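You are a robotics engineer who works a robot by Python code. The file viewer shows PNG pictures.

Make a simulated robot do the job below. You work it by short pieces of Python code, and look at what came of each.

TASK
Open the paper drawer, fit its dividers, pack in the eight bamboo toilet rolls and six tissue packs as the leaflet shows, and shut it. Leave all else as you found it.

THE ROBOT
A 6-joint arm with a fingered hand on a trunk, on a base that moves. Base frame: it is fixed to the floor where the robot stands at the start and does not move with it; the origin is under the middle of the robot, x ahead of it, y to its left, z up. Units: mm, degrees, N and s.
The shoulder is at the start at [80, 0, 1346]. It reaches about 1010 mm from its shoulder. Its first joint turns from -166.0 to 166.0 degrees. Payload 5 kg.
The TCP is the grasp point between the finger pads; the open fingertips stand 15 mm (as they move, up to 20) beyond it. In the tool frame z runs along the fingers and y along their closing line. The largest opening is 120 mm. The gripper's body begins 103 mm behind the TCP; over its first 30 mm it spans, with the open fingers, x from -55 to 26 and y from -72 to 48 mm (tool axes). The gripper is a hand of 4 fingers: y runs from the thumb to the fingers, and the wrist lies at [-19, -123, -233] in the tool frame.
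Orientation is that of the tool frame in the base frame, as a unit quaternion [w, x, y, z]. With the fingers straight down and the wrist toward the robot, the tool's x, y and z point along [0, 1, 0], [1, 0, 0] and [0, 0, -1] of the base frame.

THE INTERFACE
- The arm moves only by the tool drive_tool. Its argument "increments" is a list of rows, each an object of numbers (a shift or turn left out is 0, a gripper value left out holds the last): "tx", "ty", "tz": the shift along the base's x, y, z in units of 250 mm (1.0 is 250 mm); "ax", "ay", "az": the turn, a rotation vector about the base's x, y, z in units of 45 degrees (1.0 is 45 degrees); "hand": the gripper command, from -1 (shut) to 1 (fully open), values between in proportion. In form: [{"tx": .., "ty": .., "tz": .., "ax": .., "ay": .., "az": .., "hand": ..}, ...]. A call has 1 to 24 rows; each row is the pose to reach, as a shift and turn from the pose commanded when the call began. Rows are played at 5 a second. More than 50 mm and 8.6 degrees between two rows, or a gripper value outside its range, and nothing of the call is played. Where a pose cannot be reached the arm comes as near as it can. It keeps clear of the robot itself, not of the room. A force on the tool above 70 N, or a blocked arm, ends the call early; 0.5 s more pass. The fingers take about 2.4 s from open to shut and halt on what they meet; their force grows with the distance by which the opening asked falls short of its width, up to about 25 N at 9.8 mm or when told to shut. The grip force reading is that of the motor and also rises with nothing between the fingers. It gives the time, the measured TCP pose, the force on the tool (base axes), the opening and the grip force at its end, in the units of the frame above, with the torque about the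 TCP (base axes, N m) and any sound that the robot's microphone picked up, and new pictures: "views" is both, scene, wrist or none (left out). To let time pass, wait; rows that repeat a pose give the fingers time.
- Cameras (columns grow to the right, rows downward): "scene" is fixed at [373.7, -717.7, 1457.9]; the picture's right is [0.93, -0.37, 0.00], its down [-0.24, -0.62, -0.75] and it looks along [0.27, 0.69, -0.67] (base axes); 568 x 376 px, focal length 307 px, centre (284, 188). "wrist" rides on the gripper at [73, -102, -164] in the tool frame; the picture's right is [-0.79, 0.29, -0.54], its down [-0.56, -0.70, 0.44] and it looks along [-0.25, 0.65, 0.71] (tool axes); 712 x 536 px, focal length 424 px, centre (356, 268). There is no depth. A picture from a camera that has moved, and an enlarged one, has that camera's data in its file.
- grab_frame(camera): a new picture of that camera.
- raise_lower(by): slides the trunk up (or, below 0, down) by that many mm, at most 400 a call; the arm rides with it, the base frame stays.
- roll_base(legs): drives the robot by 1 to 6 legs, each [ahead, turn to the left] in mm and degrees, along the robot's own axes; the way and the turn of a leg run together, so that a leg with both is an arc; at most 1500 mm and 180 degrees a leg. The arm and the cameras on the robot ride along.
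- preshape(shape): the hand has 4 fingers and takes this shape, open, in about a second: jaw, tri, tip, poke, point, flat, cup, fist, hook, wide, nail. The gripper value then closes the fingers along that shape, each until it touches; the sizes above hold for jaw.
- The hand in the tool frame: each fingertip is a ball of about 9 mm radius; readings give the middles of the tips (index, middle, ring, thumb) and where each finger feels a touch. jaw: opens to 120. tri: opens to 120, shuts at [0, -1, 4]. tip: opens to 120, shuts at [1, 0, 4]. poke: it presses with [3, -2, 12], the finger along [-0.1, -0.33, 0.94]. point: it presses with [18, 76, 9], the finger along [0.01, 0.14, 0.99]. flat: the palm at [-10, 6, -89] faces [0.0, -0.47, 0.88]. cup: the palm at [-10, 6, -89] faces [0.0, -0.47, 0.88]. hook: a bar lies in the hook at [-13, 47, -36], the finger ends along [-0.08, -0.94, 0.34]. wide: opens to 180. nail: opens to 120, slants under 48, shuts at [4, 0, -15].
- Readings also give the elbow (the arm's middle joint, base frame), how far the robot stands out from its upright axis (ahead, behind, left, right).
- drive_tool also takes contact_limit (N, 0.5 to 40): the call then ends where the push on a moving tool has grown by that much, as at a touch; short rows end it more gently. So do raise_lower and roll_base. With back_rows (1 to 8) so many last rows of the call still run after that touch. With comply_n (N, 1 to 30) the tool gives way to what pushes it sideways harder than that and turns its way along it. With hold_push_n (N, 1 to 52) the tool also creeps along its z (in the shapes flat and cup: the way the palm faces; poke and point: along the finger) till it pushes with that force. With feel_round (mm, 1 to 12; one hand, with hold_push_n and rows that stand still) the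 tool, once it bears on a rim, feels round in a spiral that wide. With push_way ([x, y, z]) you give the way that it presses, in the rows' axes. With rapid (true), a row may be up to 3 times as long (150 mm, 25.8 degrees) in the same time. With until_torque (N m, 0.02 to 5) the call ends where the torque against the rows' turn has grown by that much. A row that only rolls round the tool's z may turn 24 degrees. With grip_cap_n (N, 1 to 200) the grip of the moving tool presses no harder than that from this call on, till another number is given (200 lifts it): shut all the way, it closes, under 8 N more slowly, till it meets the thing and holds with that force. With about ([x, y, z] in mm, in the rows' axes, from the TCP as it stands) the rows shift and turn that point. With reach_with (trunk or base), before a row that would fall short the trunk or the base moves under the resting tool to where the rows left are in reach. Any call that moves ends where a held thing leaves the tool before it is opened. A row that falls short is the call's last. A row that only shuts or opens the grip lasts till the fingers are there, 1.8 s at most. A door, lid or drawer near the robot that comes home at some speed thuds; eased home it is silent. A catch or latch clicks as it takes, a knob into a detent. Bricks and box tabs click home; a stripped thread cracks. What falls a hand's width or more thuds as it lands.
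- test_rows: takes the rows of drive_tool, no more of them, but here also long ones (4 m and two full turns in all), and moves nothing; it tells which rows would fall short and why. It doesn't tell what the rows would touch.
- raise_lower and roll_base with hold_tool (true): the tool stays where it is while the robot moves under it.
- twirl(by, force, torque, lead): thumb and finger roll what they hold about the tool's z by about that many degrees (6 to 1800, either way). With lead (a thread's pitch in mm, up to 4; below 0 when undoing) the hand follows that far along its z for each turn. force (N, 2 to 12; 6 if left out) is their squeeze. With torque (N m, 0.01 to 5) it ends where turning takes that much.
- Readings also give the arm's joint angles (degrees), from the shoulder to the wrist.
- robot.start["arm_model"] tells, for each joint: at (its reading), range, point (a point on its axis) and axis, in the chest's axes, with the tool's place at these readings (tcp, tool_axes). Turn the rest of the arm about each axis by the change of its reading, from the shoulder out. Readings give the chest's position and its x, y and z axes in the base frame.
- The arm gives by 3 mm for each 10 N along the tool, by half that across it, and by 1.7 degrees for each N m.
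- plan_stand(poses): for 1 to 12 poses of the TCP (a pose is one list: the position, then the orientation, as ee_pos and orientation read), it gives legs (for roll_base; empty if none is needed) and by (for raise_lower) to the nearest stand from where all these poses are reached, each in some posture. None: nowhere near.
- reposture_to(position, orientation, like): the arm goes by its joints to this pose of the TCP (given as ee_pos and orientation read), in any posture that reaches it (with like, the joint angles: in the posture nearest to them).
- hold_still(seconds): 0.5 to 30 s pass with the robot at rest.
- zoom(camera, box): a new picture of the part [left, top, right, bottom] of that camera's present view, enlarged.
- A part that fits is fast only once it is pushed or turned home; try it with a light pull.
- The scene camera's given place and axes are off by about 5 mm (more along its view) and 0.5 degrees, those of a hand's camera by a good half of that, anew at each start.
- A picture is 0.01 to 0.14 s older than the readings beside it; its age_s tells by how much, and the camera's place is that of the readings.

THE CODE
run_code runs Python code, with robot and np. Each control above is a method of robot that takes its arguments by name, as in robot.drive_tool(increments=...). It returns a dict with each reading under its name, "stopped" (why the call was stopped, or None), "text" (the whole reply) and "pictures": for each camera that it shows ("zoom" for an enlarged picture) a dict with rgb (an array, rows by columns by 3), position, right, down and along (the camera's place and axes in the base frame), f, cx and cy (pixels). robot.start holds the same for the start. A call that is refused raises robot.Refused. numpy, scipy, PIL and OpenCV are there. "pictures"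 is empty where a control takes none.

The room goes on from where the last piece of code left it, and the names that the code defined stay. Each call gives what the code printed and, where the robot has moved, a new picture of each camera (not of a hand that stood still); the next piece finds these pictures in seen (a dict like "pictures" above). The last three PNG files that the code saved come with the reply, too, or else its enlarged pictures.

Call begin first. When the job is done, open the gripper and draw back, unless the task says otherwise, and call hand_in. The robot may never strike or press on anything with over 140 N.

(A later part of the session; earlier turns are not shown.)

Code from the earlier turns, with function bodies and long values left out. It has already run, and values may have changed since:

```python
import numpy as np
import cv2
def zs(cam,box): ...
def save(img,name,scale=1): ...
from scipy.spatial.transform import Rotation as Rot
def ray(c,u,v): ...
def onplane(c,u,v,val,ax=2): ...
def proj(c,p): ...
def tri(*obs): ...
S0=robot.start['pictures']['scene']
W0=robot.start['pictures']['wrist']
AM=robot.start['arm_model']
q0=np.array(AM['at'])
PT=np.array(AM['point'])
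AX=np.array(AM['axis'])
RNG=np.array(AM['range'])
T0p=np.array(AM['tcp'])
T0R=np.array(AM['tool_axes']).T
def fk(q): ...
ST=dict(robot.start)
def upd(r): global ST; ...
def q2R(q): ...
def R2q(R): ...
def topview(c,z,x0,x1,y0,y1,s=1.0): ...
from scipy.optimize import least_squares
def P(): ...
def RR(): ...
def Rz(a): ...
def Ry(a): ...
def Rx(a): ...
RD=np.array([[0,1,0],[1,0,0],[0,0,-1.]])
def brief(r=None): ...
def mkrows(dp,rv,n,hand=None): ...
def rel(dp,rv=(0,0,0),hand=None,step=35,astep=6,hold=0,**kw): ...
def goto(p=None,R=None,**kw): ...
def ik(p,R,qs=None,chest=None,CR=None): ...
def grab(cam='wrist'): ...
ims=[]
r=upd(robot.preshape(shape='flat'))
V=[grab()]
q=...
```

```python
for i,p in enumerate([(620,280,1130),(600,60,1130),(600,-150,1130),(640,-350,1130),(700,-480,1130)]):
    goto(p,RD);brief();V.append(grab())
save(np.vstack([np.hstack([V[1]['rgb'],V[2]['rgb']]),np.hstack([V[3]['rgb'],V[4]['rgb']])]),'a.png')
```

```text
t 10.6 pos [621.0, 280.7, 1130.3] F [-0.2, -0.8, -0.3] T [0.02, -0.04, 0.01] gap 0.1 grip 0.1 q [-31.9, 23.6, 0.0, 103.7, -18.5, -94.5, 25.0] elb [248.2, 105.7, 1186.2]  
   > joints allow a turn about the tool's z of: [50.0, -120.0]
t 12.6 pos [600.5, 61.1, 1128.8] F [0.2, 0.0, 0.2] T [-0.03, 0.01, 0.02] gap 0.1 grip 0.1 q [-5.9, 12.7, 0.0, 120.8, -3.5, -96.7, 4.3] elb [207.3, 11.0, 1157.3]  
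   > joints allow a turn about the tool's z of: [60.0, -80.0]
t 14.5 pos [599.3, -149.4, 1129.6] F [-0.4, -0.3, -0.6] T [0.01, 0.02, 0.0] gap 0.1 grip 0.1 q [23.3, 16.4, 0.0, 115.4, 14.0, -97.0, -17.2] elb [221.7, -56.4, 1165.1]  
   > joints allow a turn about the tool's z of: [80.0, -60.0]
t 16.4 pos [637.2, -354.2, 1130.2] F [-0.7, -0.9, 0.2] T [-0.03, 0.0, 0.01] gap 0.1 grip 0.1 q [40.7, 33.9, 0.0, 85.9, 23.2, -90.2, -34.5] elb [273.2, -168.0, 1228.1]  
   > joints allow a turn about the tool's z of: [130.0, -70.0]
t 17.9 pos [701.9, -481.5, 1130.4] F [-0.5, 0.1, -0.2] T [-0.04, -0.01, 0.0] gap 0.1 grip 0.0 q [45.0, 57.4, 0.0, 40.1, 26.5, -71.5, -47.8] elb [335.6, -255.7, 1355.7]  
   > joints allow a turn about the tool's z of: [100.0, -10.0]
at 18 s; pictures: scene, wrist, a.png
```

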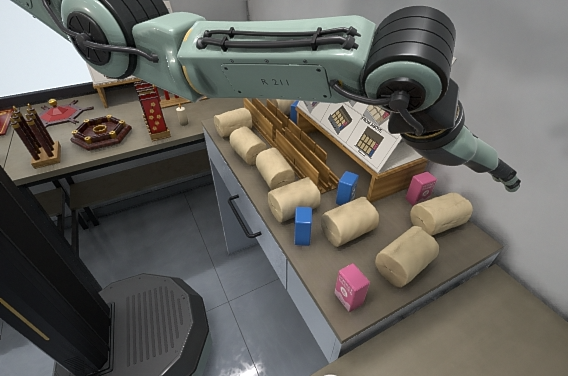

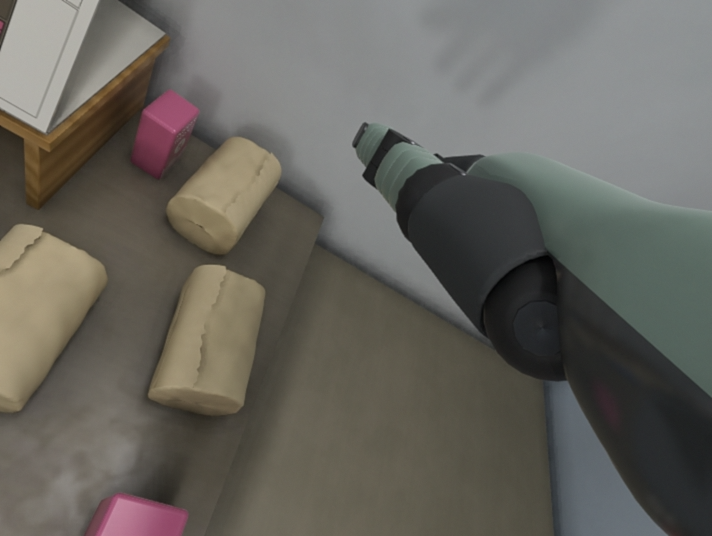

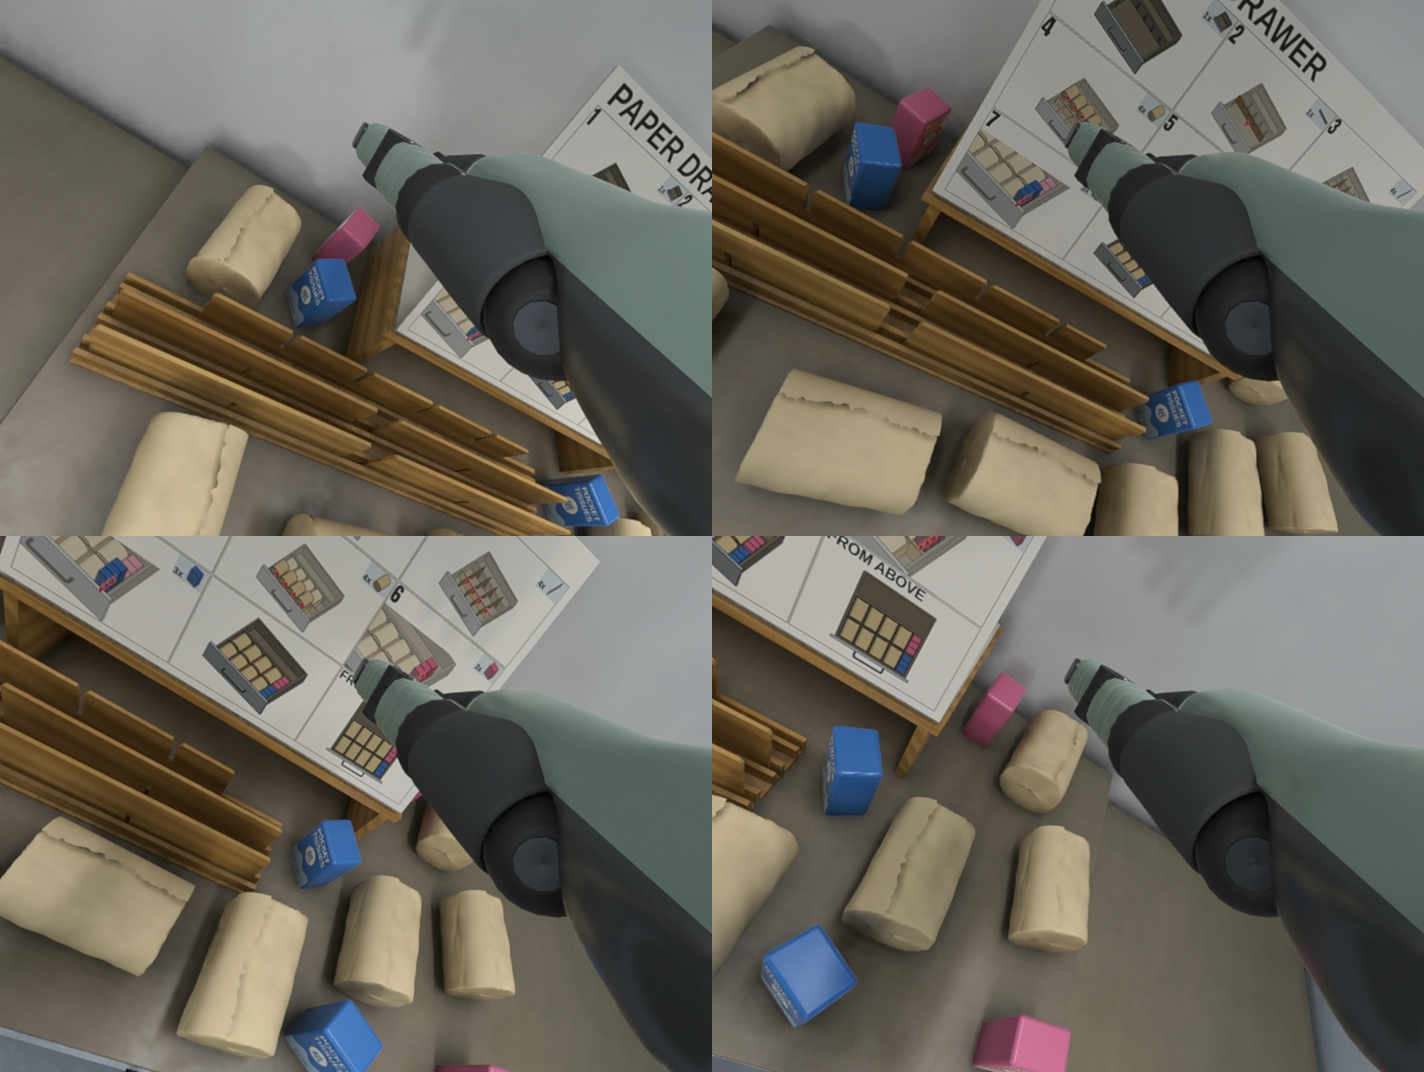

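```python
poses=[((600,-380,1150),Rz(35)@RD),((620,-220,1200),Rz(10)@Ry(-20)@RD),((600,-200,1150),Rz(-15)@Rx(20)@RD),((580,0,1150),Rz(-40)@RD),((600,150,1150),Rz(-55)@RD)]
q=None
for p,R in poses:
    q,e,pts=ik(p,R,q);print(p,q,round(e,1),pts[3],pts[5])
```

```text
(600, -380, 1150) [  47.3   43.6    0.    71.2   38.1 -105.1  -68.8] 0.0 [ 290.  -227.8 1275.8] [ 510.5 -466.4 1383. ]
(620, -220, 1200) [ 37.8  19.1   0.  114.2  38.4 -87.9 -32.7] 0.0 [ 214.7 -105.1 1172. ] [ 431.2 -273.  1376.9]
(600, -200, 1150) [ 34.9  19.5   0.  110.5  27.7 -96.9  -1.4] 0.0 [ 222.1  -99.7 1173.3] [ 456.  -262.8 1362.3]
(580, 0, 1150) [  -9.4   14.5    0.   122.8  -28.9 -108.7   32.9] 0.0 [ 217.9   21.8 1159.5] [ 473.4   64.1 1383. ]
(600, 150, 1150) [ -29.3   24.     0.   105.6  -42.8 -115.    59.6] 10.5 [ 255.9   97.4 1187.9] [ 505.8  237.5 1374.9]
at 18 s; pictures: none, as the robot has not moved
```

```python
def grabp():
    c=grab();c['tp']=P();c['tR']=RR();return c
for p,R in poses[:4]:
    goto(p,R,hand=1);brief();V.append(grab())
save(np.vstack([np.hstack([V[-4]['rgb'],V[-3]['rgb']]),np.hstack([V[-2]['rgb'],V[-1]['rgb']])]),'a.png')
print(V[-1].keys())
```

```text
t 19.6 pos [602.2, -376.4, 1149.9] F [-0.4, 0.2, -0.9] T [0.0, 0.02, 0.0] gap 0.1 grip 0.1 q [47.0, 43.4, 0.0, 71.4, 38.2, -104.7, -68.8] elb [288.3, -225.2, 1273.6]  
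   > joints allow a turn about the tool's z of: [160.0, -50.0]
t 21.3 pos [617.4, -218.7, 1198.2] F [0.2, 0.9, -0.4] T [0.01, 0.05, -0.01] gap 0.1 grip 0.0 q [37.7, 18.9, 0.0, 114.3, 38.2, -88.0, -32.4] elb [214.2, -104.5, 1171.2]  
   > joints allow a turn about the tool's z of: [110.0, -60.0]
t 22.8 pos [602.5, -200.6, 1151.3] F [0.1, 1.7, 0.2] T [0.0, 0.0, 0.05] gap 0.1 grip 0.0 q [35.0, 19.8, 0.0, 110.2, 27.8, -96.8, -1.4] elb [223.4, -98.3, 1177.1]  
   > joints allow a turn about the tool's z of: [60.0, -80.0]
t 24.5 pos [580.1, 1.3, 1150.3] F [0.6, 0.4, -0.1] T [-0.03, 0.03, 0.02] gap 0.1 grip 0.0 q [-9.6, 14.1, 0.0, 123.2, -29.3, -108.4, 33.1] elb [217.0, 22.3, 1159.8]  
   > joints allow a turn about the tool's z of: [10.0, -100.0]
dict_keys(['position', 'right', 'down', 'along', 'f', 'cx', 'cy', 'age_s', 'rgb'])
at 24 s; pictures: scene, wrist, a.png
```

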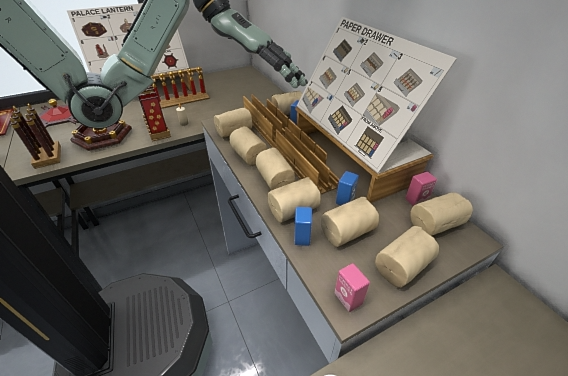

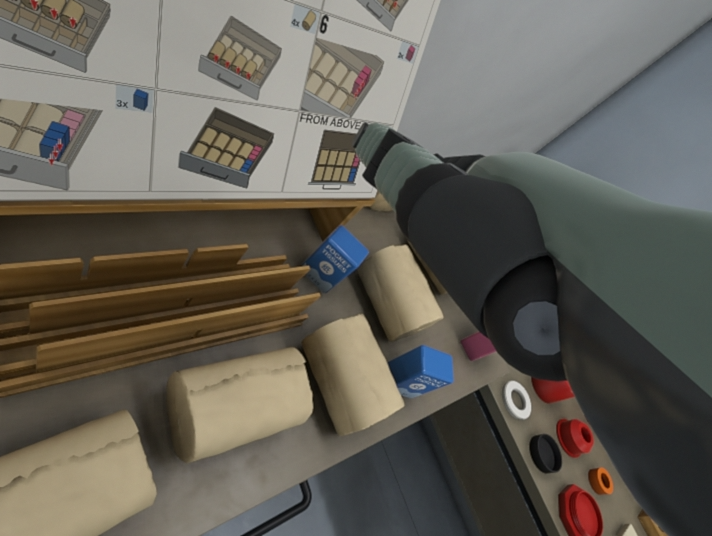

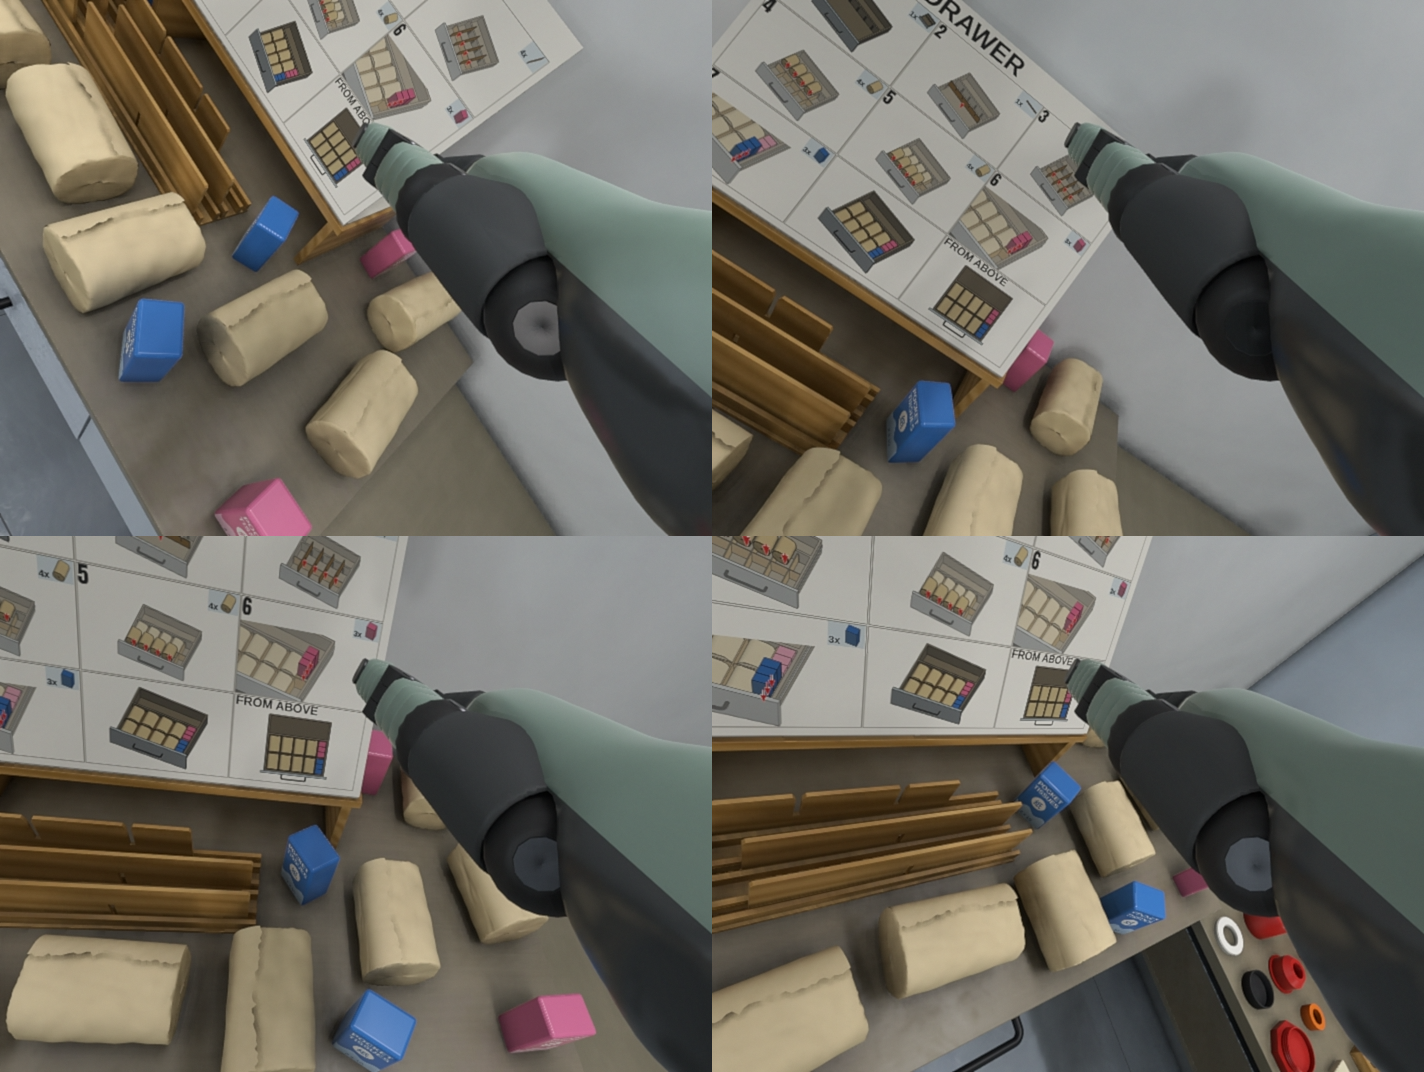

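```python
SZ=[zs('scene',b) for b in ([340,30,460,110],[320,90,440,170],[270,160,400,246],[320,220,460,313],[380,160,500,240],[220,130,340,210])]
sift=cv2.SIFT_create(contrastThreshold=0.02)
def feats(c,wrist):
    g=cv2.cvtColor(c['rgb'],cv2.COLOR_RGB2GRAY)
    m=np.full(g.shape,255,np.uint8)
    if wrist: cv2.fillPoly(m,[np.array([[305,115],[400,115],[530,140],[712,200],[712,536],[640,536],[550,390],[480,370],[370,240],[310,170]])],0)
    k,d=sift.detectAndCompute(g,m)
    return np.array([x.pt for x in k])+0.25,d
cams=[(c,1) for c in V]+[(c,0) for c in SZ]
F=[feats(c,w) for c,w in cams]
def camR(c): return np.stack([c['right'],c['down'],c['along']],1)
def loc(c,uv): 
    d=np.c_[(uv[:,0]-c['cx'])/c['f'],(uv[:,1]-c['cy'])/c['f'],np.ones(len(uv))];return d/np.linalg.norm(d,axis=1)[:,None]
def raydist(o1,d1,o2,d2):
    n=np.cross(d1,d2);nn=np.linalg.norm(n,axis=1);return (n@(o2-o1))/nn,nn
bf=cv2.BFMatcher();M=[]
for i in range(len(cams)):
    for j in range(i+1,len(cams)):
        if not cams[i][1] and not cams[j][1]: continue
        ms=[a for a,b in bf.knnMatch(F[i][1],F[j][1],k=2) if a.distance<0.72*b.distance]
        if len(ms)<4: continue
        a=loc(cams[i][0],F[i][0][[m.queryIdx for m in ms]]);b=loc(cams[j][0],F[j][0][[m.trainIdx for m in ms]])
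        e,nn=raydist(cams[i][0]['position'],a@camR(cams[i][0]).T,cams[j][0]['position'],b@camR(cams[j][0]).T)
        ok=(abs(e)<12)&(nn>0.1)
        if ok.sum()>=4: M.append((i,j,a[ok],b[ok]))
print([(i,j,len(a)) for i,j,a,b in M])
def corr(c,w,x):
    x=x[:6] if w else x[6:]
    R=camR(c);return c['position']+R@x[:3],R@Rot.from_rotvec(np.radians(x[3:6])).as_matrix()
def res(x):
    out=[]
    for i,j,a,b in M:
        o1,R1=corr(*cams[i],x);o2,R2=corr(*cams[j],x)
        out.append(raydist(o1,a@R1.T,o2,b@R2.T)[0])
    return np.r_[np.concatenate(out),x/np.array([3,3,3,.3,.3,.3,5,5,8,.5,.5,.5])*0.5]
print('before',np.median(abs(res(np.zeros(12)))))
s=least_squares(res,np.zeros(12),loss='cauchy',f_scale=0.5);CAL=s.x
print(np.round(CAL,2).tolist(),np.median(abs(s.fun)))
print(np.round(np.sqrt(np.diag(np.linalg.inv(s.jac.T@s.jac)))*0.5,2).tolist())
```

```text
[(0, 1, 12), (0, 2, 17), (0, 6, 5), (0, 7, 17), (0, 10, 18), (1, 2, 68), (1, 7, 13), (1, 8, 19), (1, 9, 19), (1, 10, 11), (1, 11, 4), (1, 15, 4), (2, 3, 28), (2, 6, 28), (2, 7, 97), (2, 8, 46), (2, 9, 42), (2, 10, 48), (2, 11, 8), (2, 12, 6), (2, 15, 12), (3, 4, 24), (3, 6, 135), (3, 7, 192), (3, 8, 277), (3, 9, 157), (3, 10, 39), (3, 11, 37), (3, 15, 5), (4, 5, 8), (4, 6, 35), (4, 7, 57), (4, 8, 65), (4, 9, 4), (4, 11, 24), (5, 6, 11), (5, 12, 5), (5, 14, 6), (6, 7, 119), (6, 8, 157), (6, 9, 106), (6, 10, 43), (6, 11, 55), (6, 12, 12), (6, 15, 14), (7, 8, 22), (7, 9, 150), (7, 10, 28), (7, 11, 67), (7, 14, 4), (7, 15, 7), (8, 9, 183), (8, 10, 29), (8, 11, 62), (8, 12, 4), (8, 15, 4), (9, 10, 44), (9, 11, 65)]
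before 2.3770933602021924
[1.51, -5.95, -1.05, -0.07, -0.31, -0.12, 4.03, -1.85, -4.03, 0.57, -0.36, -0.18] 0.6747998048594384
[0.19, 0.25, 0.11, 0.03, 0.02, 0.01, 1.81, 1.28, 0.89, 0.08, 0.12, 0.08]
at 24 s; pictures: 051_zoom.png, 052_zoom.png, 053_zoom.png
```

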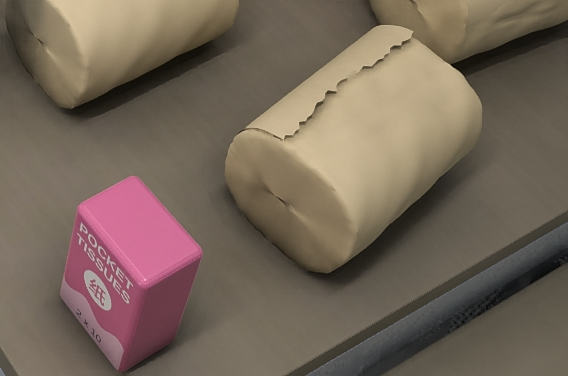

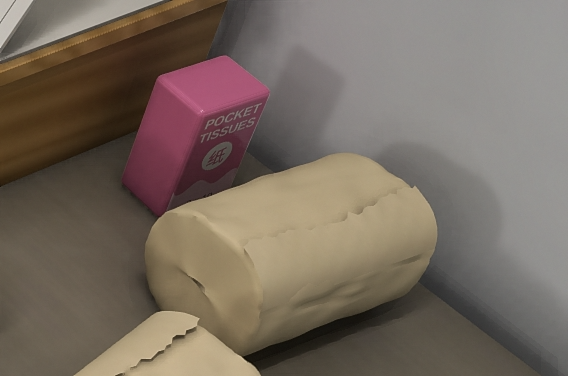

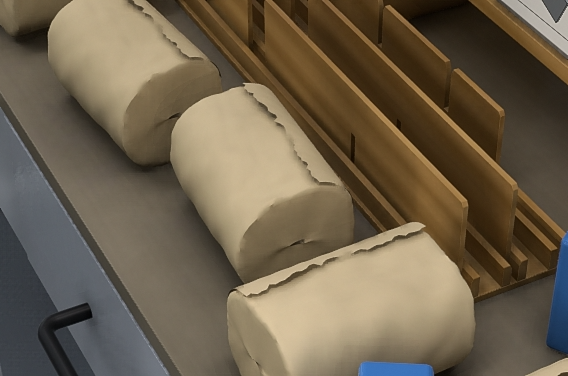

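```python
nv=len(V)
def res2(x,sp=0.7,sr=0.1,usek=True):
    cal=x[:12];k=x[12:15];pv=x[15:].reshape(nv,6)
    C=[]
    for i,(c,w) in enumerate(cams):
        o,R=corr(c,w,cal)
        if w: o=o+pv[i,:3];R=Rot.from_rotvec(np.radians(pv[i,3:])).as_matrix()@R
        C.append((o,R))
    def und(a,w):
        p=a[:,:2]/a[:,2:];r2=(p**2).sum(1)[:,None]
        p=p*(1+k[2]+k[0]*r2) if w else p*(1+k[1]*r2)
        d=np.c_[p,np.ones(len(p))];return d/np.linalg.norm(d,axis=1)[:,None]
    out=[raydist(C[i][0],und(a,cams[i][1])@C[i][1].T,C[j][0],und(b,cams[j][1])@C[j][1].T)[0] for i,j,a,b in M]
    e=np.concatenate(out);e=np.sign(e)*0.4*np.sqrt(np.log1p((e/0.4)**2))
    return np.r_[e/0.6,cal/np.array([3,3,3,.3,.3,.3,5,5,8,.5,.5,.5]),k/(0.05 if usek else 1e-5),(pv/np.array([sp]*3+[sr]*3)).ravel()]
for usek in (True,False):
    s=least_squares(lambda x:res2(x,usek=usek),np.r_[CAL,np.zeros(3+6*nv)],x_scale='jac',max_nfev=40)
    n=sum(len(m[2]) for m in M)
    print(np.round(s.x[:12],2).tolist(),np.round(s.x[12:15],4).tolist(),np.median(abs(s.fun[:n]))*0.6,s.cost)
    print(np.round(s.x[15:].reshape(nv,6),2).tolist())
    print(np.round(np.sqrt(np.diag(np.linalg.inv(s.jac.T@s.jac)))[:15],3).tolist())
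```

```text
[0.45, -1.06, -2.24, 0.14, -0.22, 0.07, 3.8, -0.97, -3.37, 0.48, -0.38, 0.17] [-0.0012, 0.0118, -0.0042] 0.2561240071293604 858.223051648272
[[-0.36, -0.09, 0.15, -0.06, -0.08, -0.04], [0.24, -0.32, -0.38, 0.0, -0.07, -0.07], [-0.08, -0.69, 0.11, 0.13, -0.07, -0.06], [0.99, -0.13, 0.46, 0.02, 0.1, 0.0], [0.24, -0.19, -0.36, 0.01, -0.03, 0.02], [-0.28, -0.37, -0.35, -0.07, 0.08, -0.0], [0.15, 0.85, -0.3, -0.03, 0.11, 0.08], [-0.87, 0.05, -0.03, -0.06, -0.05, 0.02], [-0.5, 0.48, 0.29, 0.04, 0.08, 0.09], [0.42, 0.44, 0.36, -0.08, -0.09, -0.02]]
[1.122, 0.988, 1.466, 0.093, 0.077, 0.073, 1.768, 1.596, 2.143, 0.09, 0.11, 0.098, 0.001, 0.004, 0.002]
[0.9, -0.77, 0.1, 0.13, -0.31, 0.07, 1.77, 0.98, -6.53, 0.51, -0.26, 0.13] [-0.0, 0.0, -0.0] 0.2506495336893967 861.1481550076797
[[-0.27, -0.14, 0.05, -0.05, -0.09, -0.04], [0.23, -0.31, -0.41, 0.01, -0.08, -0.06], [-0.22, -0.71, 0.23, 0.15, -0.07, -0.03], [0.7, -0.2, 0.26, 0.02, 0.06, 0.02], [0.27, -0.17, -0.37, -0.0, -0.02, 0.03], [-0.27, -0.47, -0.34, -0.08, 0.07, -0.0], [0.11, 0.98, -0.3, -0.04, 0.12, 0.05], [-0.52, 0.08, 0.1, -0.06, -0.0, 0.0], [-0.46, 0.39, 0.27, 0.02, 0.09, 0.08], [0.42, 0.6, 0.48, -0.07, -0.09, -0.01]]
[1.121, 0.981, 1.404, 0.092, 0.077, 0.072, 1.666, 1.634, 1.807, 0.091, 0.107, 0.098, 0.0, 0.0, 0.0]
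at 24 s; pictures: none, as the robot has not moved
```

```python
CAL=s.x[:12].copy()
def fix(c,w=None):
    if c.get('fixed'): return c
    if w is None: w=np.linalg.norm(np.array(c['position'])-[373.7,-717.7,1457.9])>1
    o,R=corr(c,w,CAL);d=dict(c);d.update(position=o,right=R[:,0],down=R[:,1],along=R[:,2],fixed=True);return d
def grab(cam='wrist'): return fix(robot.grab_frame(camera=cam)['pictures'][cam])
def zs(cam,box): return fix(robot.zoom(camera=cam,box=[int(round(b)) for b in box])['pictures']['zoom'])
V=[fix(c) for c in V];S0=fix(S0);SZ=[fix(c) for c in SZ]
q=None
for p in [(450,-60,1020),(420,-200,980)]:
    q,e,pts=ik(p,RD,q);print(p,q,round(e,1),pts[3],pts[5])
goto((450,-60,1020),RD,hand=1);brief();H1=grab()
goto((420,-200,980),RD,hand=1);brief();H2=grab()
HS=zs('scene',[205,180,295,240])
save(H1['rgb'],'a.png',1.5);save(H2['rgb'],'b.png',1.5);save(HS['rgb'],'c.png',2)
```

```text
(450, -60, 1020) [ 17.9 -14.2   0.  130.1  10.9 -80.4 -16.3] 0.0 [  20.    19.9 1139.7] [ 327.2  -79.4 1253. ]
(420, -200, 980) [ 45.3  -8.8   0.  118.3  25.6 -82.5 -42.5] 0.0 [  62.9   17.6 1135.5] [ 297.2 -219.4 1213. ]
t 26.3 pos [449.3, -61.7, 1022.0] F [0.2, 1.2, 0.4] T [0.01, -0.04, -0.03] gap 0.1 grip 0.0 q [18.4, -14.2, 0.0, 130.2, 11.4, -80.9, -17.3] elb [19.6, 20.7, 1138.2]  
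   > joints allow a turn about the tool's z of: [80.0, -70.0]
t 27.9 pos [419.3, -200.1, 980.8] F [0.2, 0.2, 0.2] T [-0.01, -0.01, -0.01] gap 0.1 grip 0.1 q [45.3, -9.0, 0.0, 118.6, 25.3, -82.6, -42.6] elb [62.2, 17.7, 1134.7]  
   > joints allow a turn about the tool's z of: [110.0, -60.0]
at 28 s; pictures: scene, wrist, a.png, b.png, c.png
```

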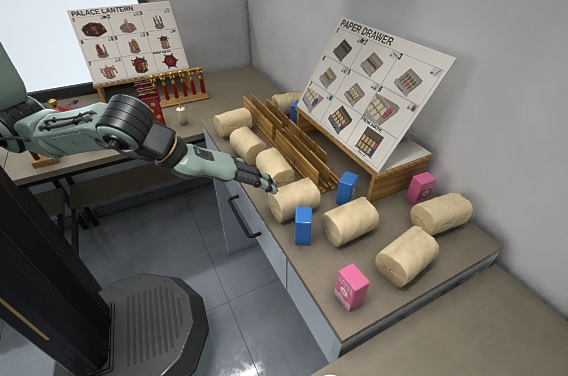

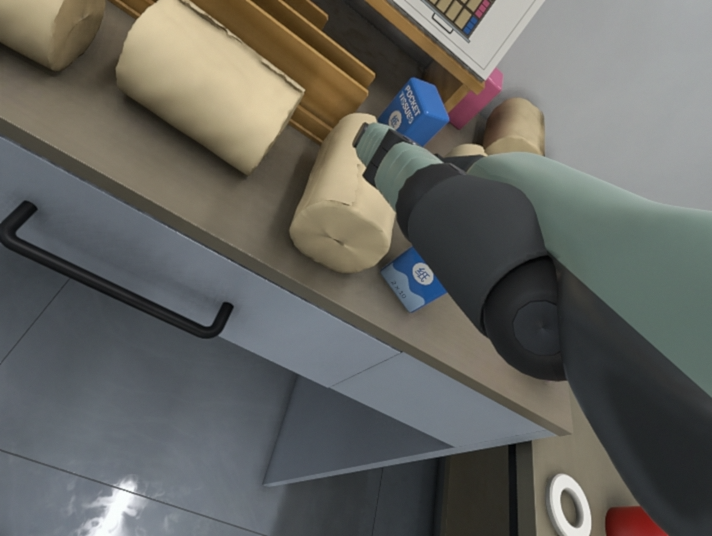

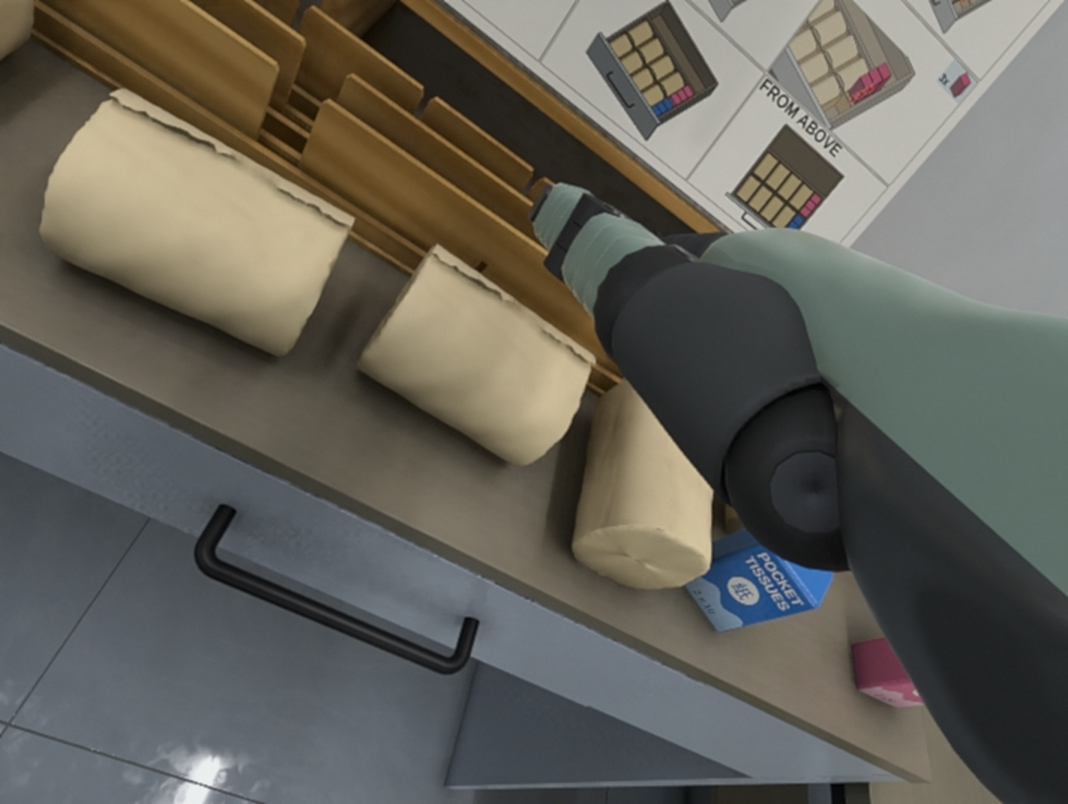

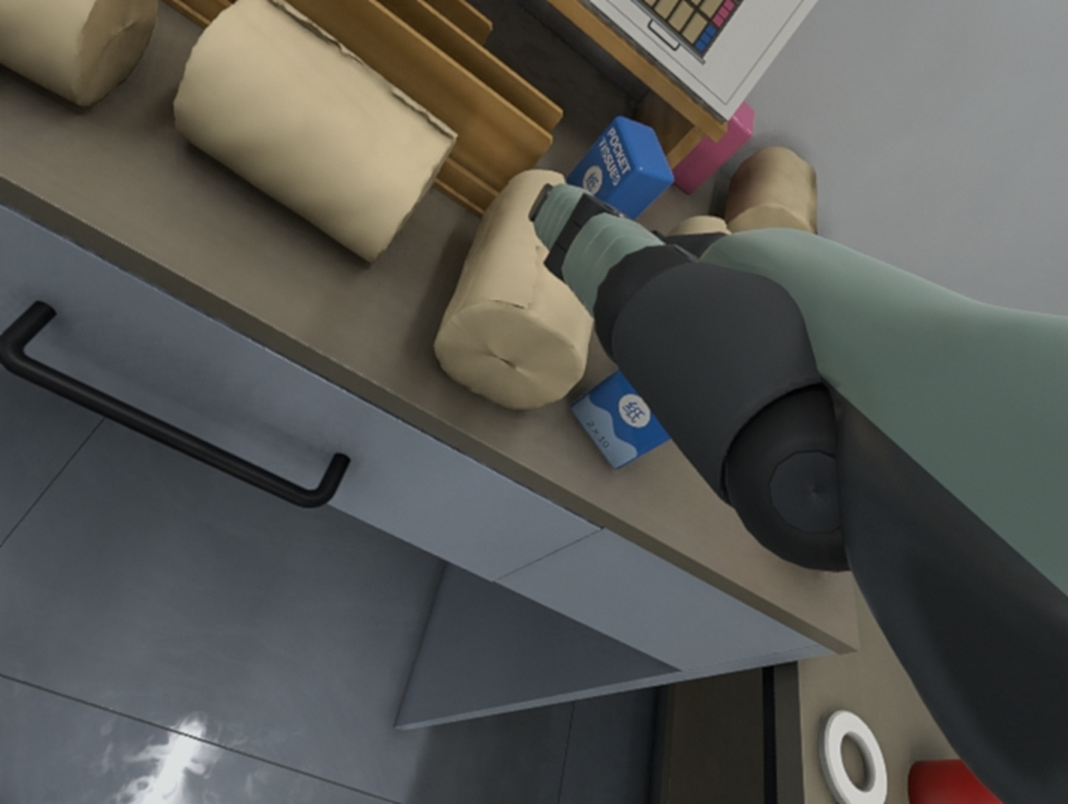

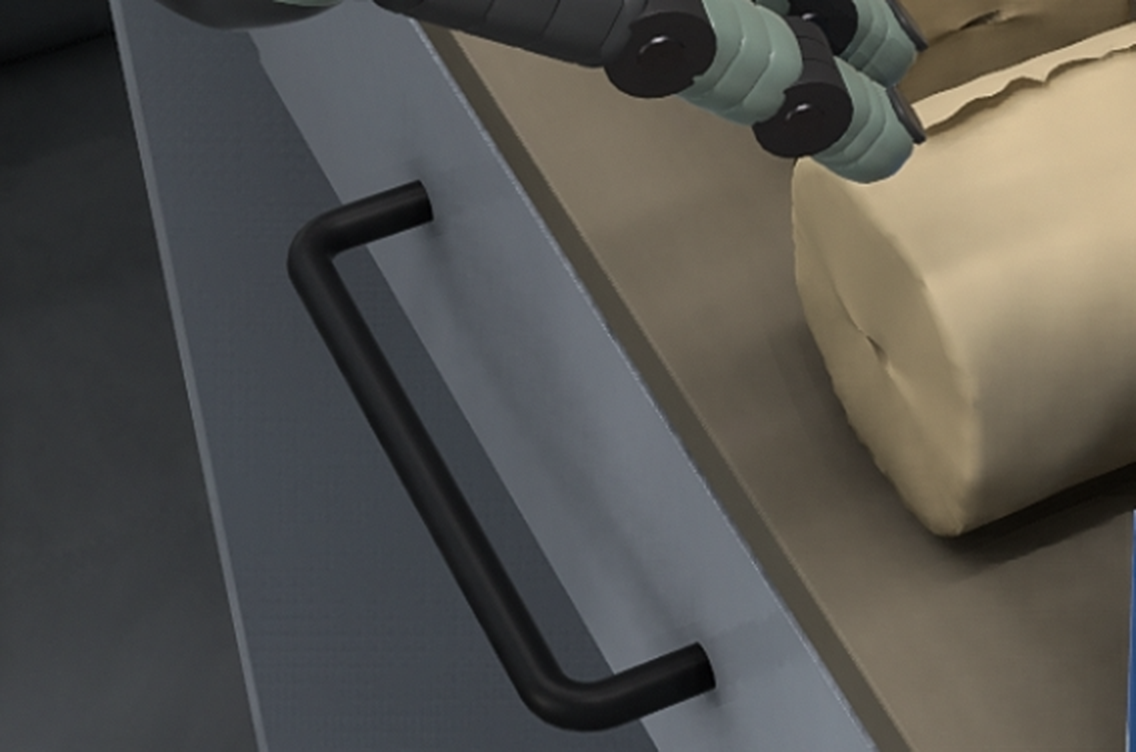

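```python
def T(*obs):
    return tri(*[(c,u/s,v/s) for c,u,v,s in obs])
pl=T((H1,227,511,1.5),(H2,45,310,1.5),(HS,424,201,2));pr=T((H1,471,622,1.5),(H2,341,460,1.5),(HS,706,665,2))
cl=T((H1,199,561,1.5),(H2,3,358,1.5),(HS,300,245,2));cr=T((H1,459,671,1.5),(H2,317,504,1.5),(HS,561,717,2))
print(pl,pr,cl,cr)
print('desk corner R',T((H1,929,783,1.5),(H2,858,650,1.5),(S0,341,342,1)))
print('desk corner L',T((fix(W0),223,383,1),(V[0],159.5,433,1),(S0,203.5,124.5,1)))
print('drawer front R bottom',T((H2,497,581,1.5),(S0,286.5,289.5,1)))
for c,u,v in [(H2,0,176),(H2,600,506),(H1,0,326),(H1,600,627)]: print(onplane(c,u/1.5,v/1.5,832))
```

```text
(array([501.8,  26.8, 772.4]), [0.6, 0.8, 0.7]) (array([ 521. , -151.3,  771.1]), [0.5, 1.0, 1.3]) (array([467.6,  21.7, 772.5]), [1.0, 1.8, 0.9]) (array([ 485.9, -154.5,  773.3]), [0.6, 0.6, 0.2])
desk corner R (array([ 562.4, -533.3,  857.9]), [1.0, 1.9, 1.6])
desk corner L (array([466.2, 410.7, 844. ]), [1.7, 1.9, 2.4])
drawer front R bottom (array([ 538.7, -310.2,  704.1]), [0.1, 0.1])
[519.8  62.2 832. ]
[ 560.1 -308.1  832. ]
[502.1 166.1 832. ]
[ 538.  -216.5  832. ]
at 28 s; pictures: none, as the robot has not moved
```

```python
E=[(H2,0,176,1.5),(H2,600,506,1.5),(H1,0,326,1.5),(H1,600,627,1.5),(V[0],159.5,433,1),(V[0],440,532,1),(V[9],197,536,1),(V[9],486,385,1),(S0,341,342,1),(S0,203.5,124.5,1)]
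for z in [845,850,855,860]:
    p=np.array([onplane(c,u/s,v/s,z) for c,u,v,s in E]);k=np.polyfit(p[:,1],p[:,0],1)
    print(z,np.degrees(np.arctan(k[0])),k[1],p[:,0]-np.polyval(k,p[:,1]))
TH=6.1
RZ=Rz(TH);ORG=np.array([0,0,0.])
def D(p): return RZ.T@np.array(p,float)   # base -> desk axes
def B(p): return RZ@np.array(p,float)
for p in (pl,pr,cl,cr): print(D(p[0]))
def ortho(c,z,x0,x1,y0,y1,s=2.0,grid=50,pts=None):
    ys=y1-(np.arange(int((y1-y0)*s))+.5)/s;xs=x1-(np.arange(int((x1-x0)*s))+.5)/s
    Y,X=np.meshgrid(ys,xs)
    Pw=np.stack([X,Y,np.full_like(X,z)],-1)@RZ.T
    uv=proj(c,Pw).astype(np.float32)
    uv[((Pw-c['position'])@c['along'])<1]=-10
    im=cv2.remap(c['rgb'],uv[...,0]-0.5,uv[...,1]-0.5,cv2.INTER_CUBIC)
    if grid:
        ov=im.copy()
        for x in np.arange(np.ceil(x0/grid)*grid,x1,grid):
            v=int(round((x1-x)*s));cv2.line(ov,(0,v),(im.shape[1],v),(0,255,255),1)
        for y in np.arange(np.ceil(y0/grid)*grid,y1,grid):
            u=int(round((y1-y)*s));cv2.line(ov,(u,0),(u,im.shape[0]),(0,255,255),1)
        im=cv2.addWeighted(im,0.7,ov,0.3,0)
        for x in np.arange(np.ceil(x0/grid)*grid,x1,grid):
            cv2.putText(im,str(int(x)),(2,int((x1-x)*s)-2),0,0.42,(0,255,255),1,cv2.LINE_AA)
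        for y in np.arange(np.ceil(y0/grid)*grid,y1,grid):
            cv2.putText(im,str(int(y)),(int((y1-y)*s)+2,12),0,0.42,(0,255,255),1,cv2.LINE_AA)
    return im
# divider tops
print(T((V[1],104,313,1),(V[0],248,286,1)))
save(V[1]['rgb'],'a.png',2);save(V[2]['rgb'],'b.png',2);save(V[8]['rgb'],'c.png',2)
```

```text
845 -5.891843877911411 511.3023271096926 [ 5.7  7.7  1.6 -1.8 -4.2  3.8 -5.9 -5.3 -1.3 -0.5]
850 -5.907170388932827 509.65766033301065 [ 3.8  5.7  0.9 -2.6 -3.5  4.4 -3.7 -3.2 -1.5 -0.5]
855 -5.9206300754235635 508.0145196292441 [ 2.   3.7  0.2 -3.4 -2.8  4.9 -1.4 -1.1 -1.7 -0.4]
860 -5.932121748044011 506.3729570829989 [ 0.1  1.8 -0.6 -4.1 -2.1  5.4  0.8  1.1 -1.9 -0.4]
[501.8 -26.7 772.4]
[ 501.9 -205.8  771.1]
[467.2 -28.1 772.5]
[ 466.8 -205.3  773.3]
(array([690.7, 419.8, 818.3]), [9.2, 9.2])
at 28 s; pictures: a.png, b.png, c.png
```

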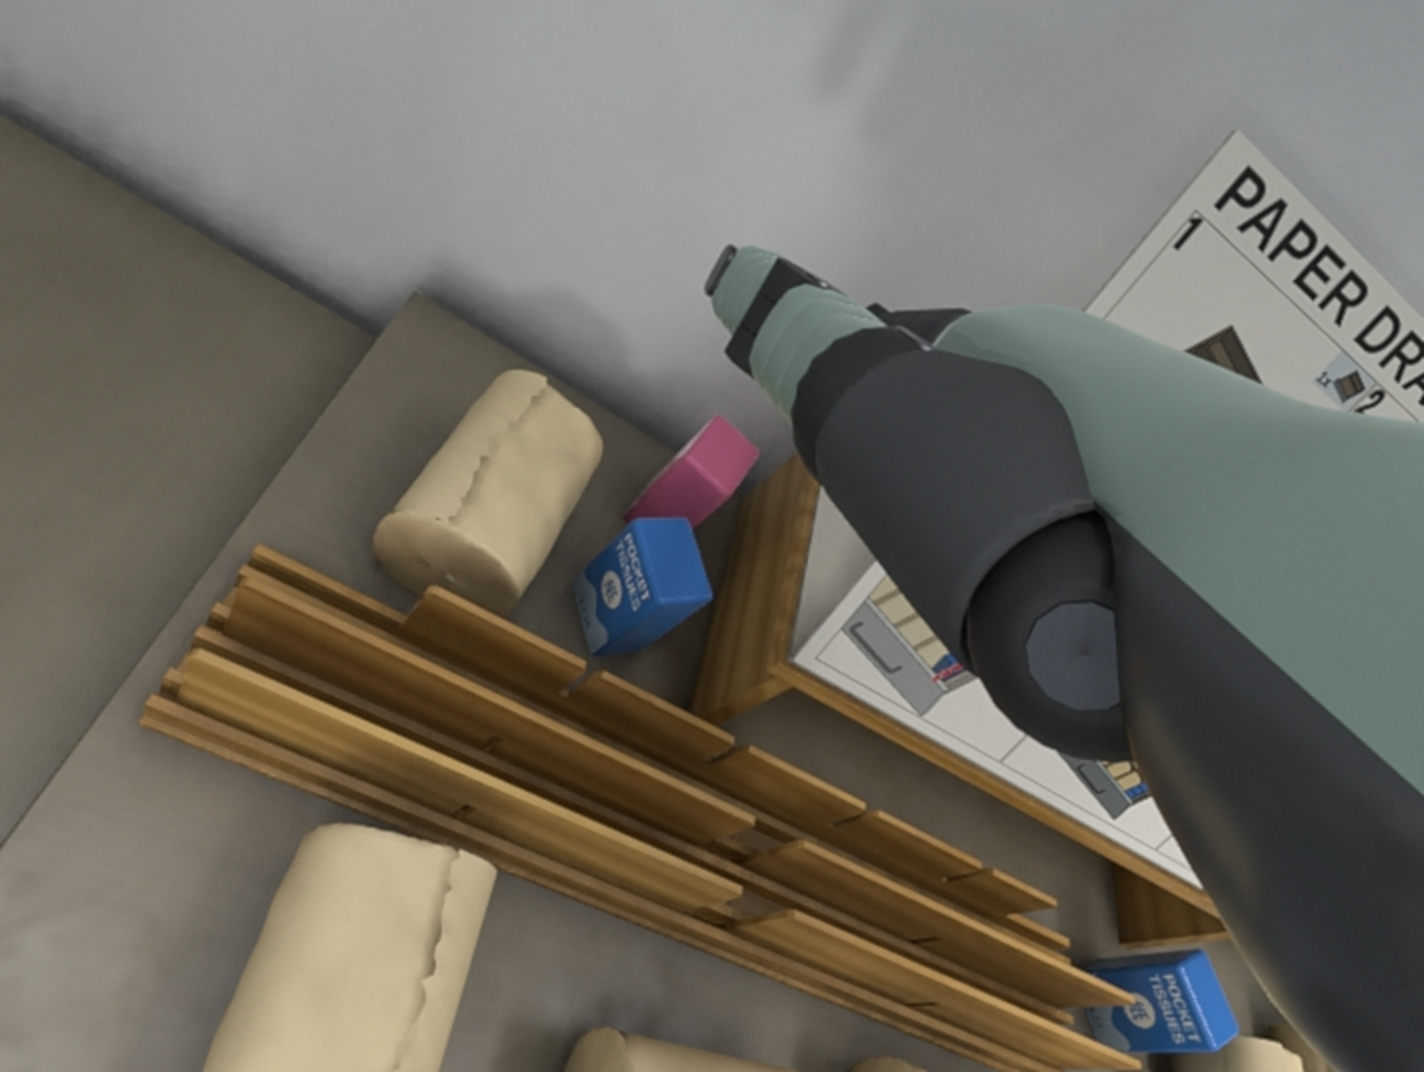

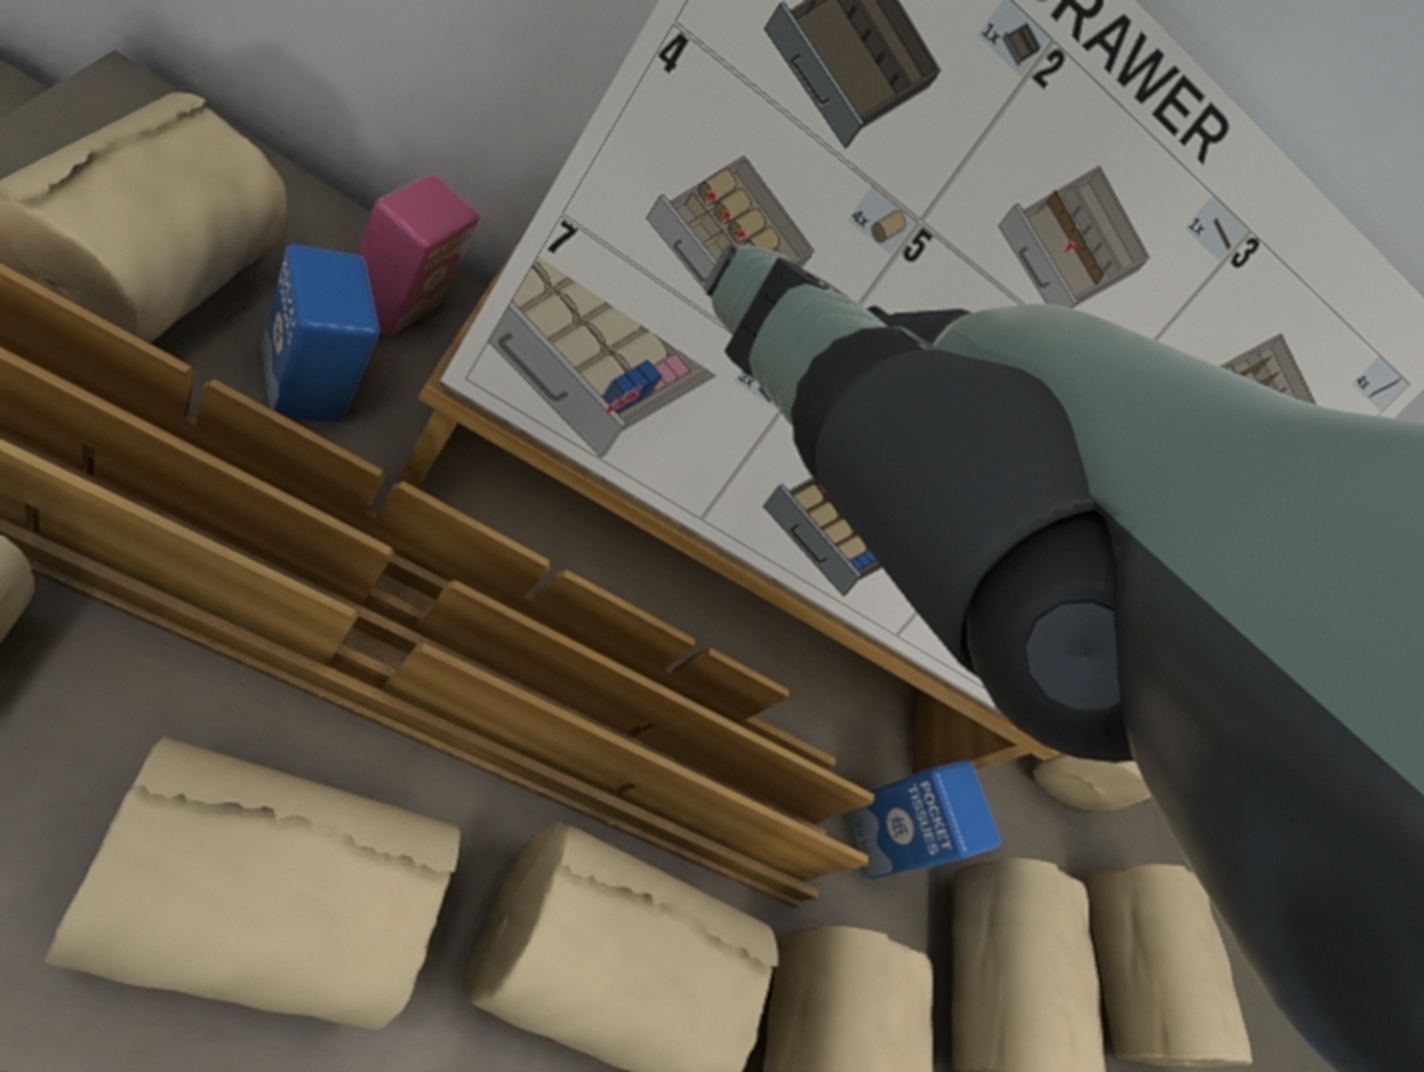

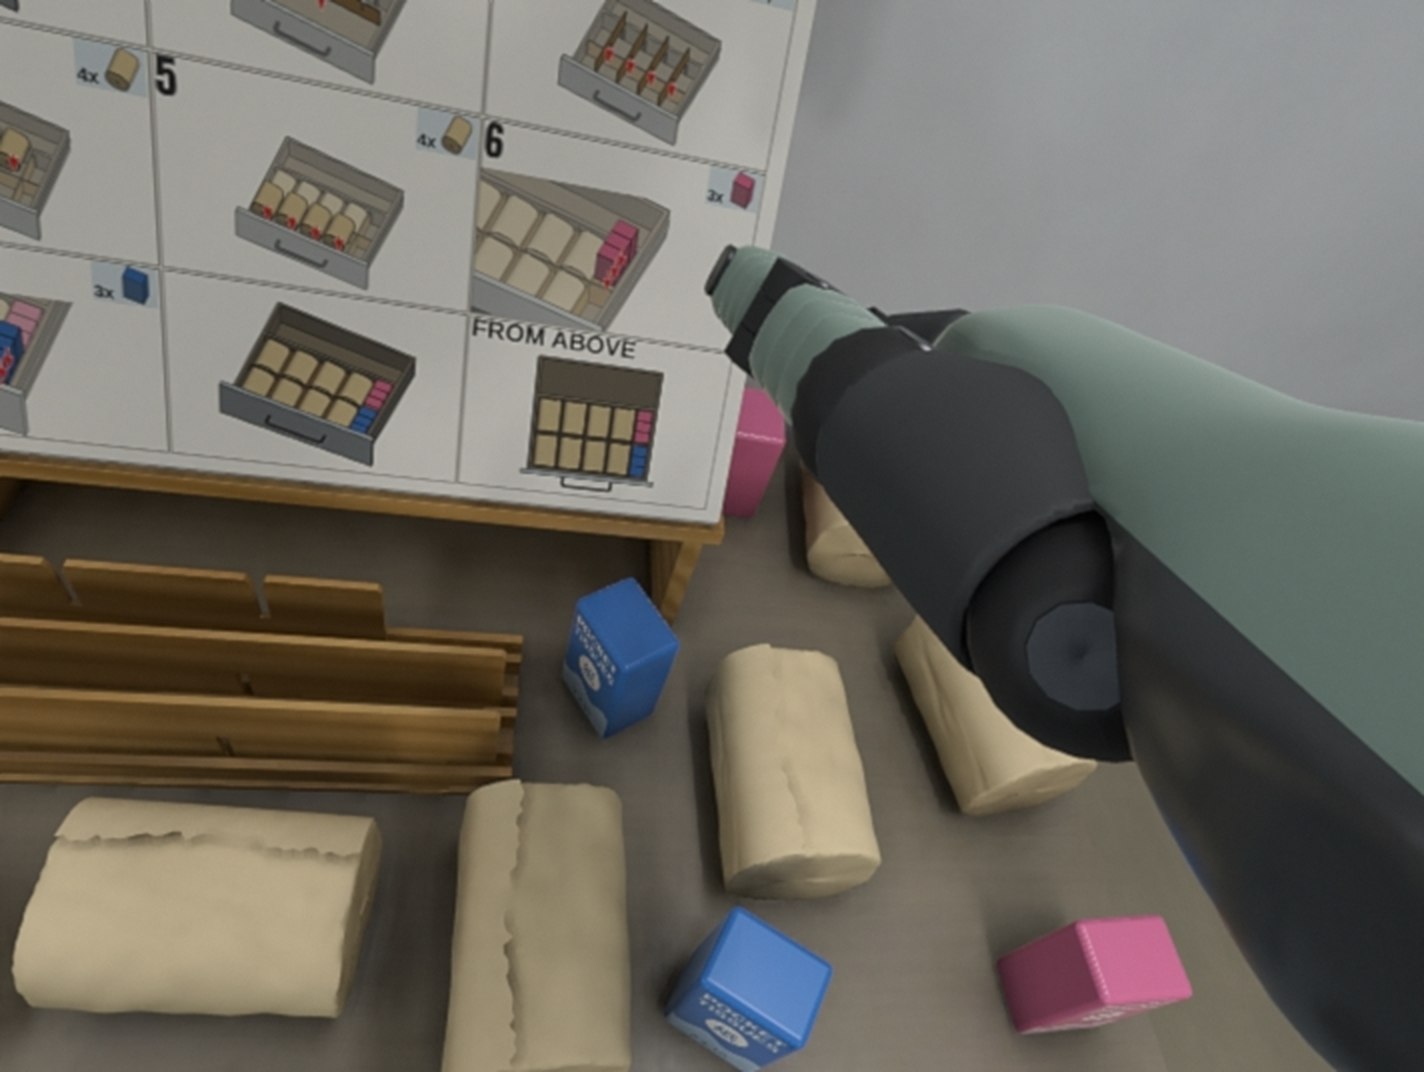

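```python
def TD(name,*obs):
    p,e=T(*obs);print(name,D(p),e);return D(p)
a,b,c=V[1],V[2],V[8]
for n,o in dict(s1l=[(a,585,662,2),(b,190,369,2)],s1r=[(a,600,671,2),(b,209,380,2)],s2l=[(a,733,737,2),(b,380,470,2)],s2r=[(a,748,745,2),(b,399,480,2)],
 s3l=[(a,864,803,2),(b,548,561,2),(c,44,557,2)],s3r=[(a,877,811,2),(b,564,570,2),(c,64,559,2)],s4l=[(a,980,862,2),(b,693,640,2),(c,248,574,2)],s4r=[(a,992,868,2),(b,708,647,2),(c,266,575,2)],
 rend=[(a,1056,902,2),(b,788,691,2),(c,382,583,2)],
 mLr=[(a,755,820,2),(b,392,549,2)],mRl=[(a,800,840,2),(b,453,581,2)],mRr=[(a,1135,1000,2),(b,872,798,2),(c,505,652,2)],
 fLr=[(a,742,888,2),(b,356,610,2)],fRl=[(a,787,908,2),(b,421,643,2)],fRr=[(b,868,859,2),(c,500,712,2)],
 rackFR=[(b,798,905,2),(c,514,795,2)],leafBL=[(a,788,660,2),(b,440,381,2)],leafTL=[(a,1237,129,2),(V[0],624,95,1)],deskBL=[(a,415,291,2),(b,117,51,2),(V[0],300,150,1)],
 blueBot=[(b,870,877,2),(c,606,735,2)]).items(): TD(n,*o)
save(ortho(V[1],930,480,1020,-250,400,1.8),'a.png');save(ortho(V[8],930,480,1020,-600,100,1.8),'b.png')
```

```text
s1l [754.3 187.4 934. ] [0.4, 0.4]
s1r [753.5 178.7 934.5] [0.3, 0.3]
s2l [753.5  98.3 935.8] [0.1, 0.1]
s2r [753.2  88.7 936.3] [0.0, 0.0]
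s3l [755.4   6.9 934. ] [0.6, 0.9, 1.4]
s3r [754.4  -2.3 934.9] [0.9, 0.7, 1.5]
s4l [755.7 -84.1 932.9] [0.7, 1.1, 1.2]
s4r [755.2 -93.  934.1] [0.7, 0.8, 1.1]
rend [ 755.3 -149.4  933.4] [1.4, 1.1, 1.8]
mLr [717.8  75.9 936.1] [0.5, 0.5]
mRl [719.6  44.9 932.8] [0.3, 0.3]
mRr [ 718.4 -216.3  933.9] [0.7, 1.0, 1.2]
fLr [683.7  76.1 935.7] [0.3, 0.3]
fRl [685.6  45.  930.2] [0.3, 0.3]
fRr [ 684.6 -217.   933.4] [0.9, 0.9]
rackFR [ 673.2 -229.   857.8] [0.1, 0.1]
leafBL [788.8  95.5 971.6] [0.5, 0.5]
leafTL [ 929.2   99.5 1236.4] [0.7, 0.7]
deskBL [989.  361.1 853.6] [1.2, 0.5, 1.2]
blueBot [ 708.6 -279.7  861.1] [1.1, 1.1]
at 28 s; pictures: a.png, b.png
```

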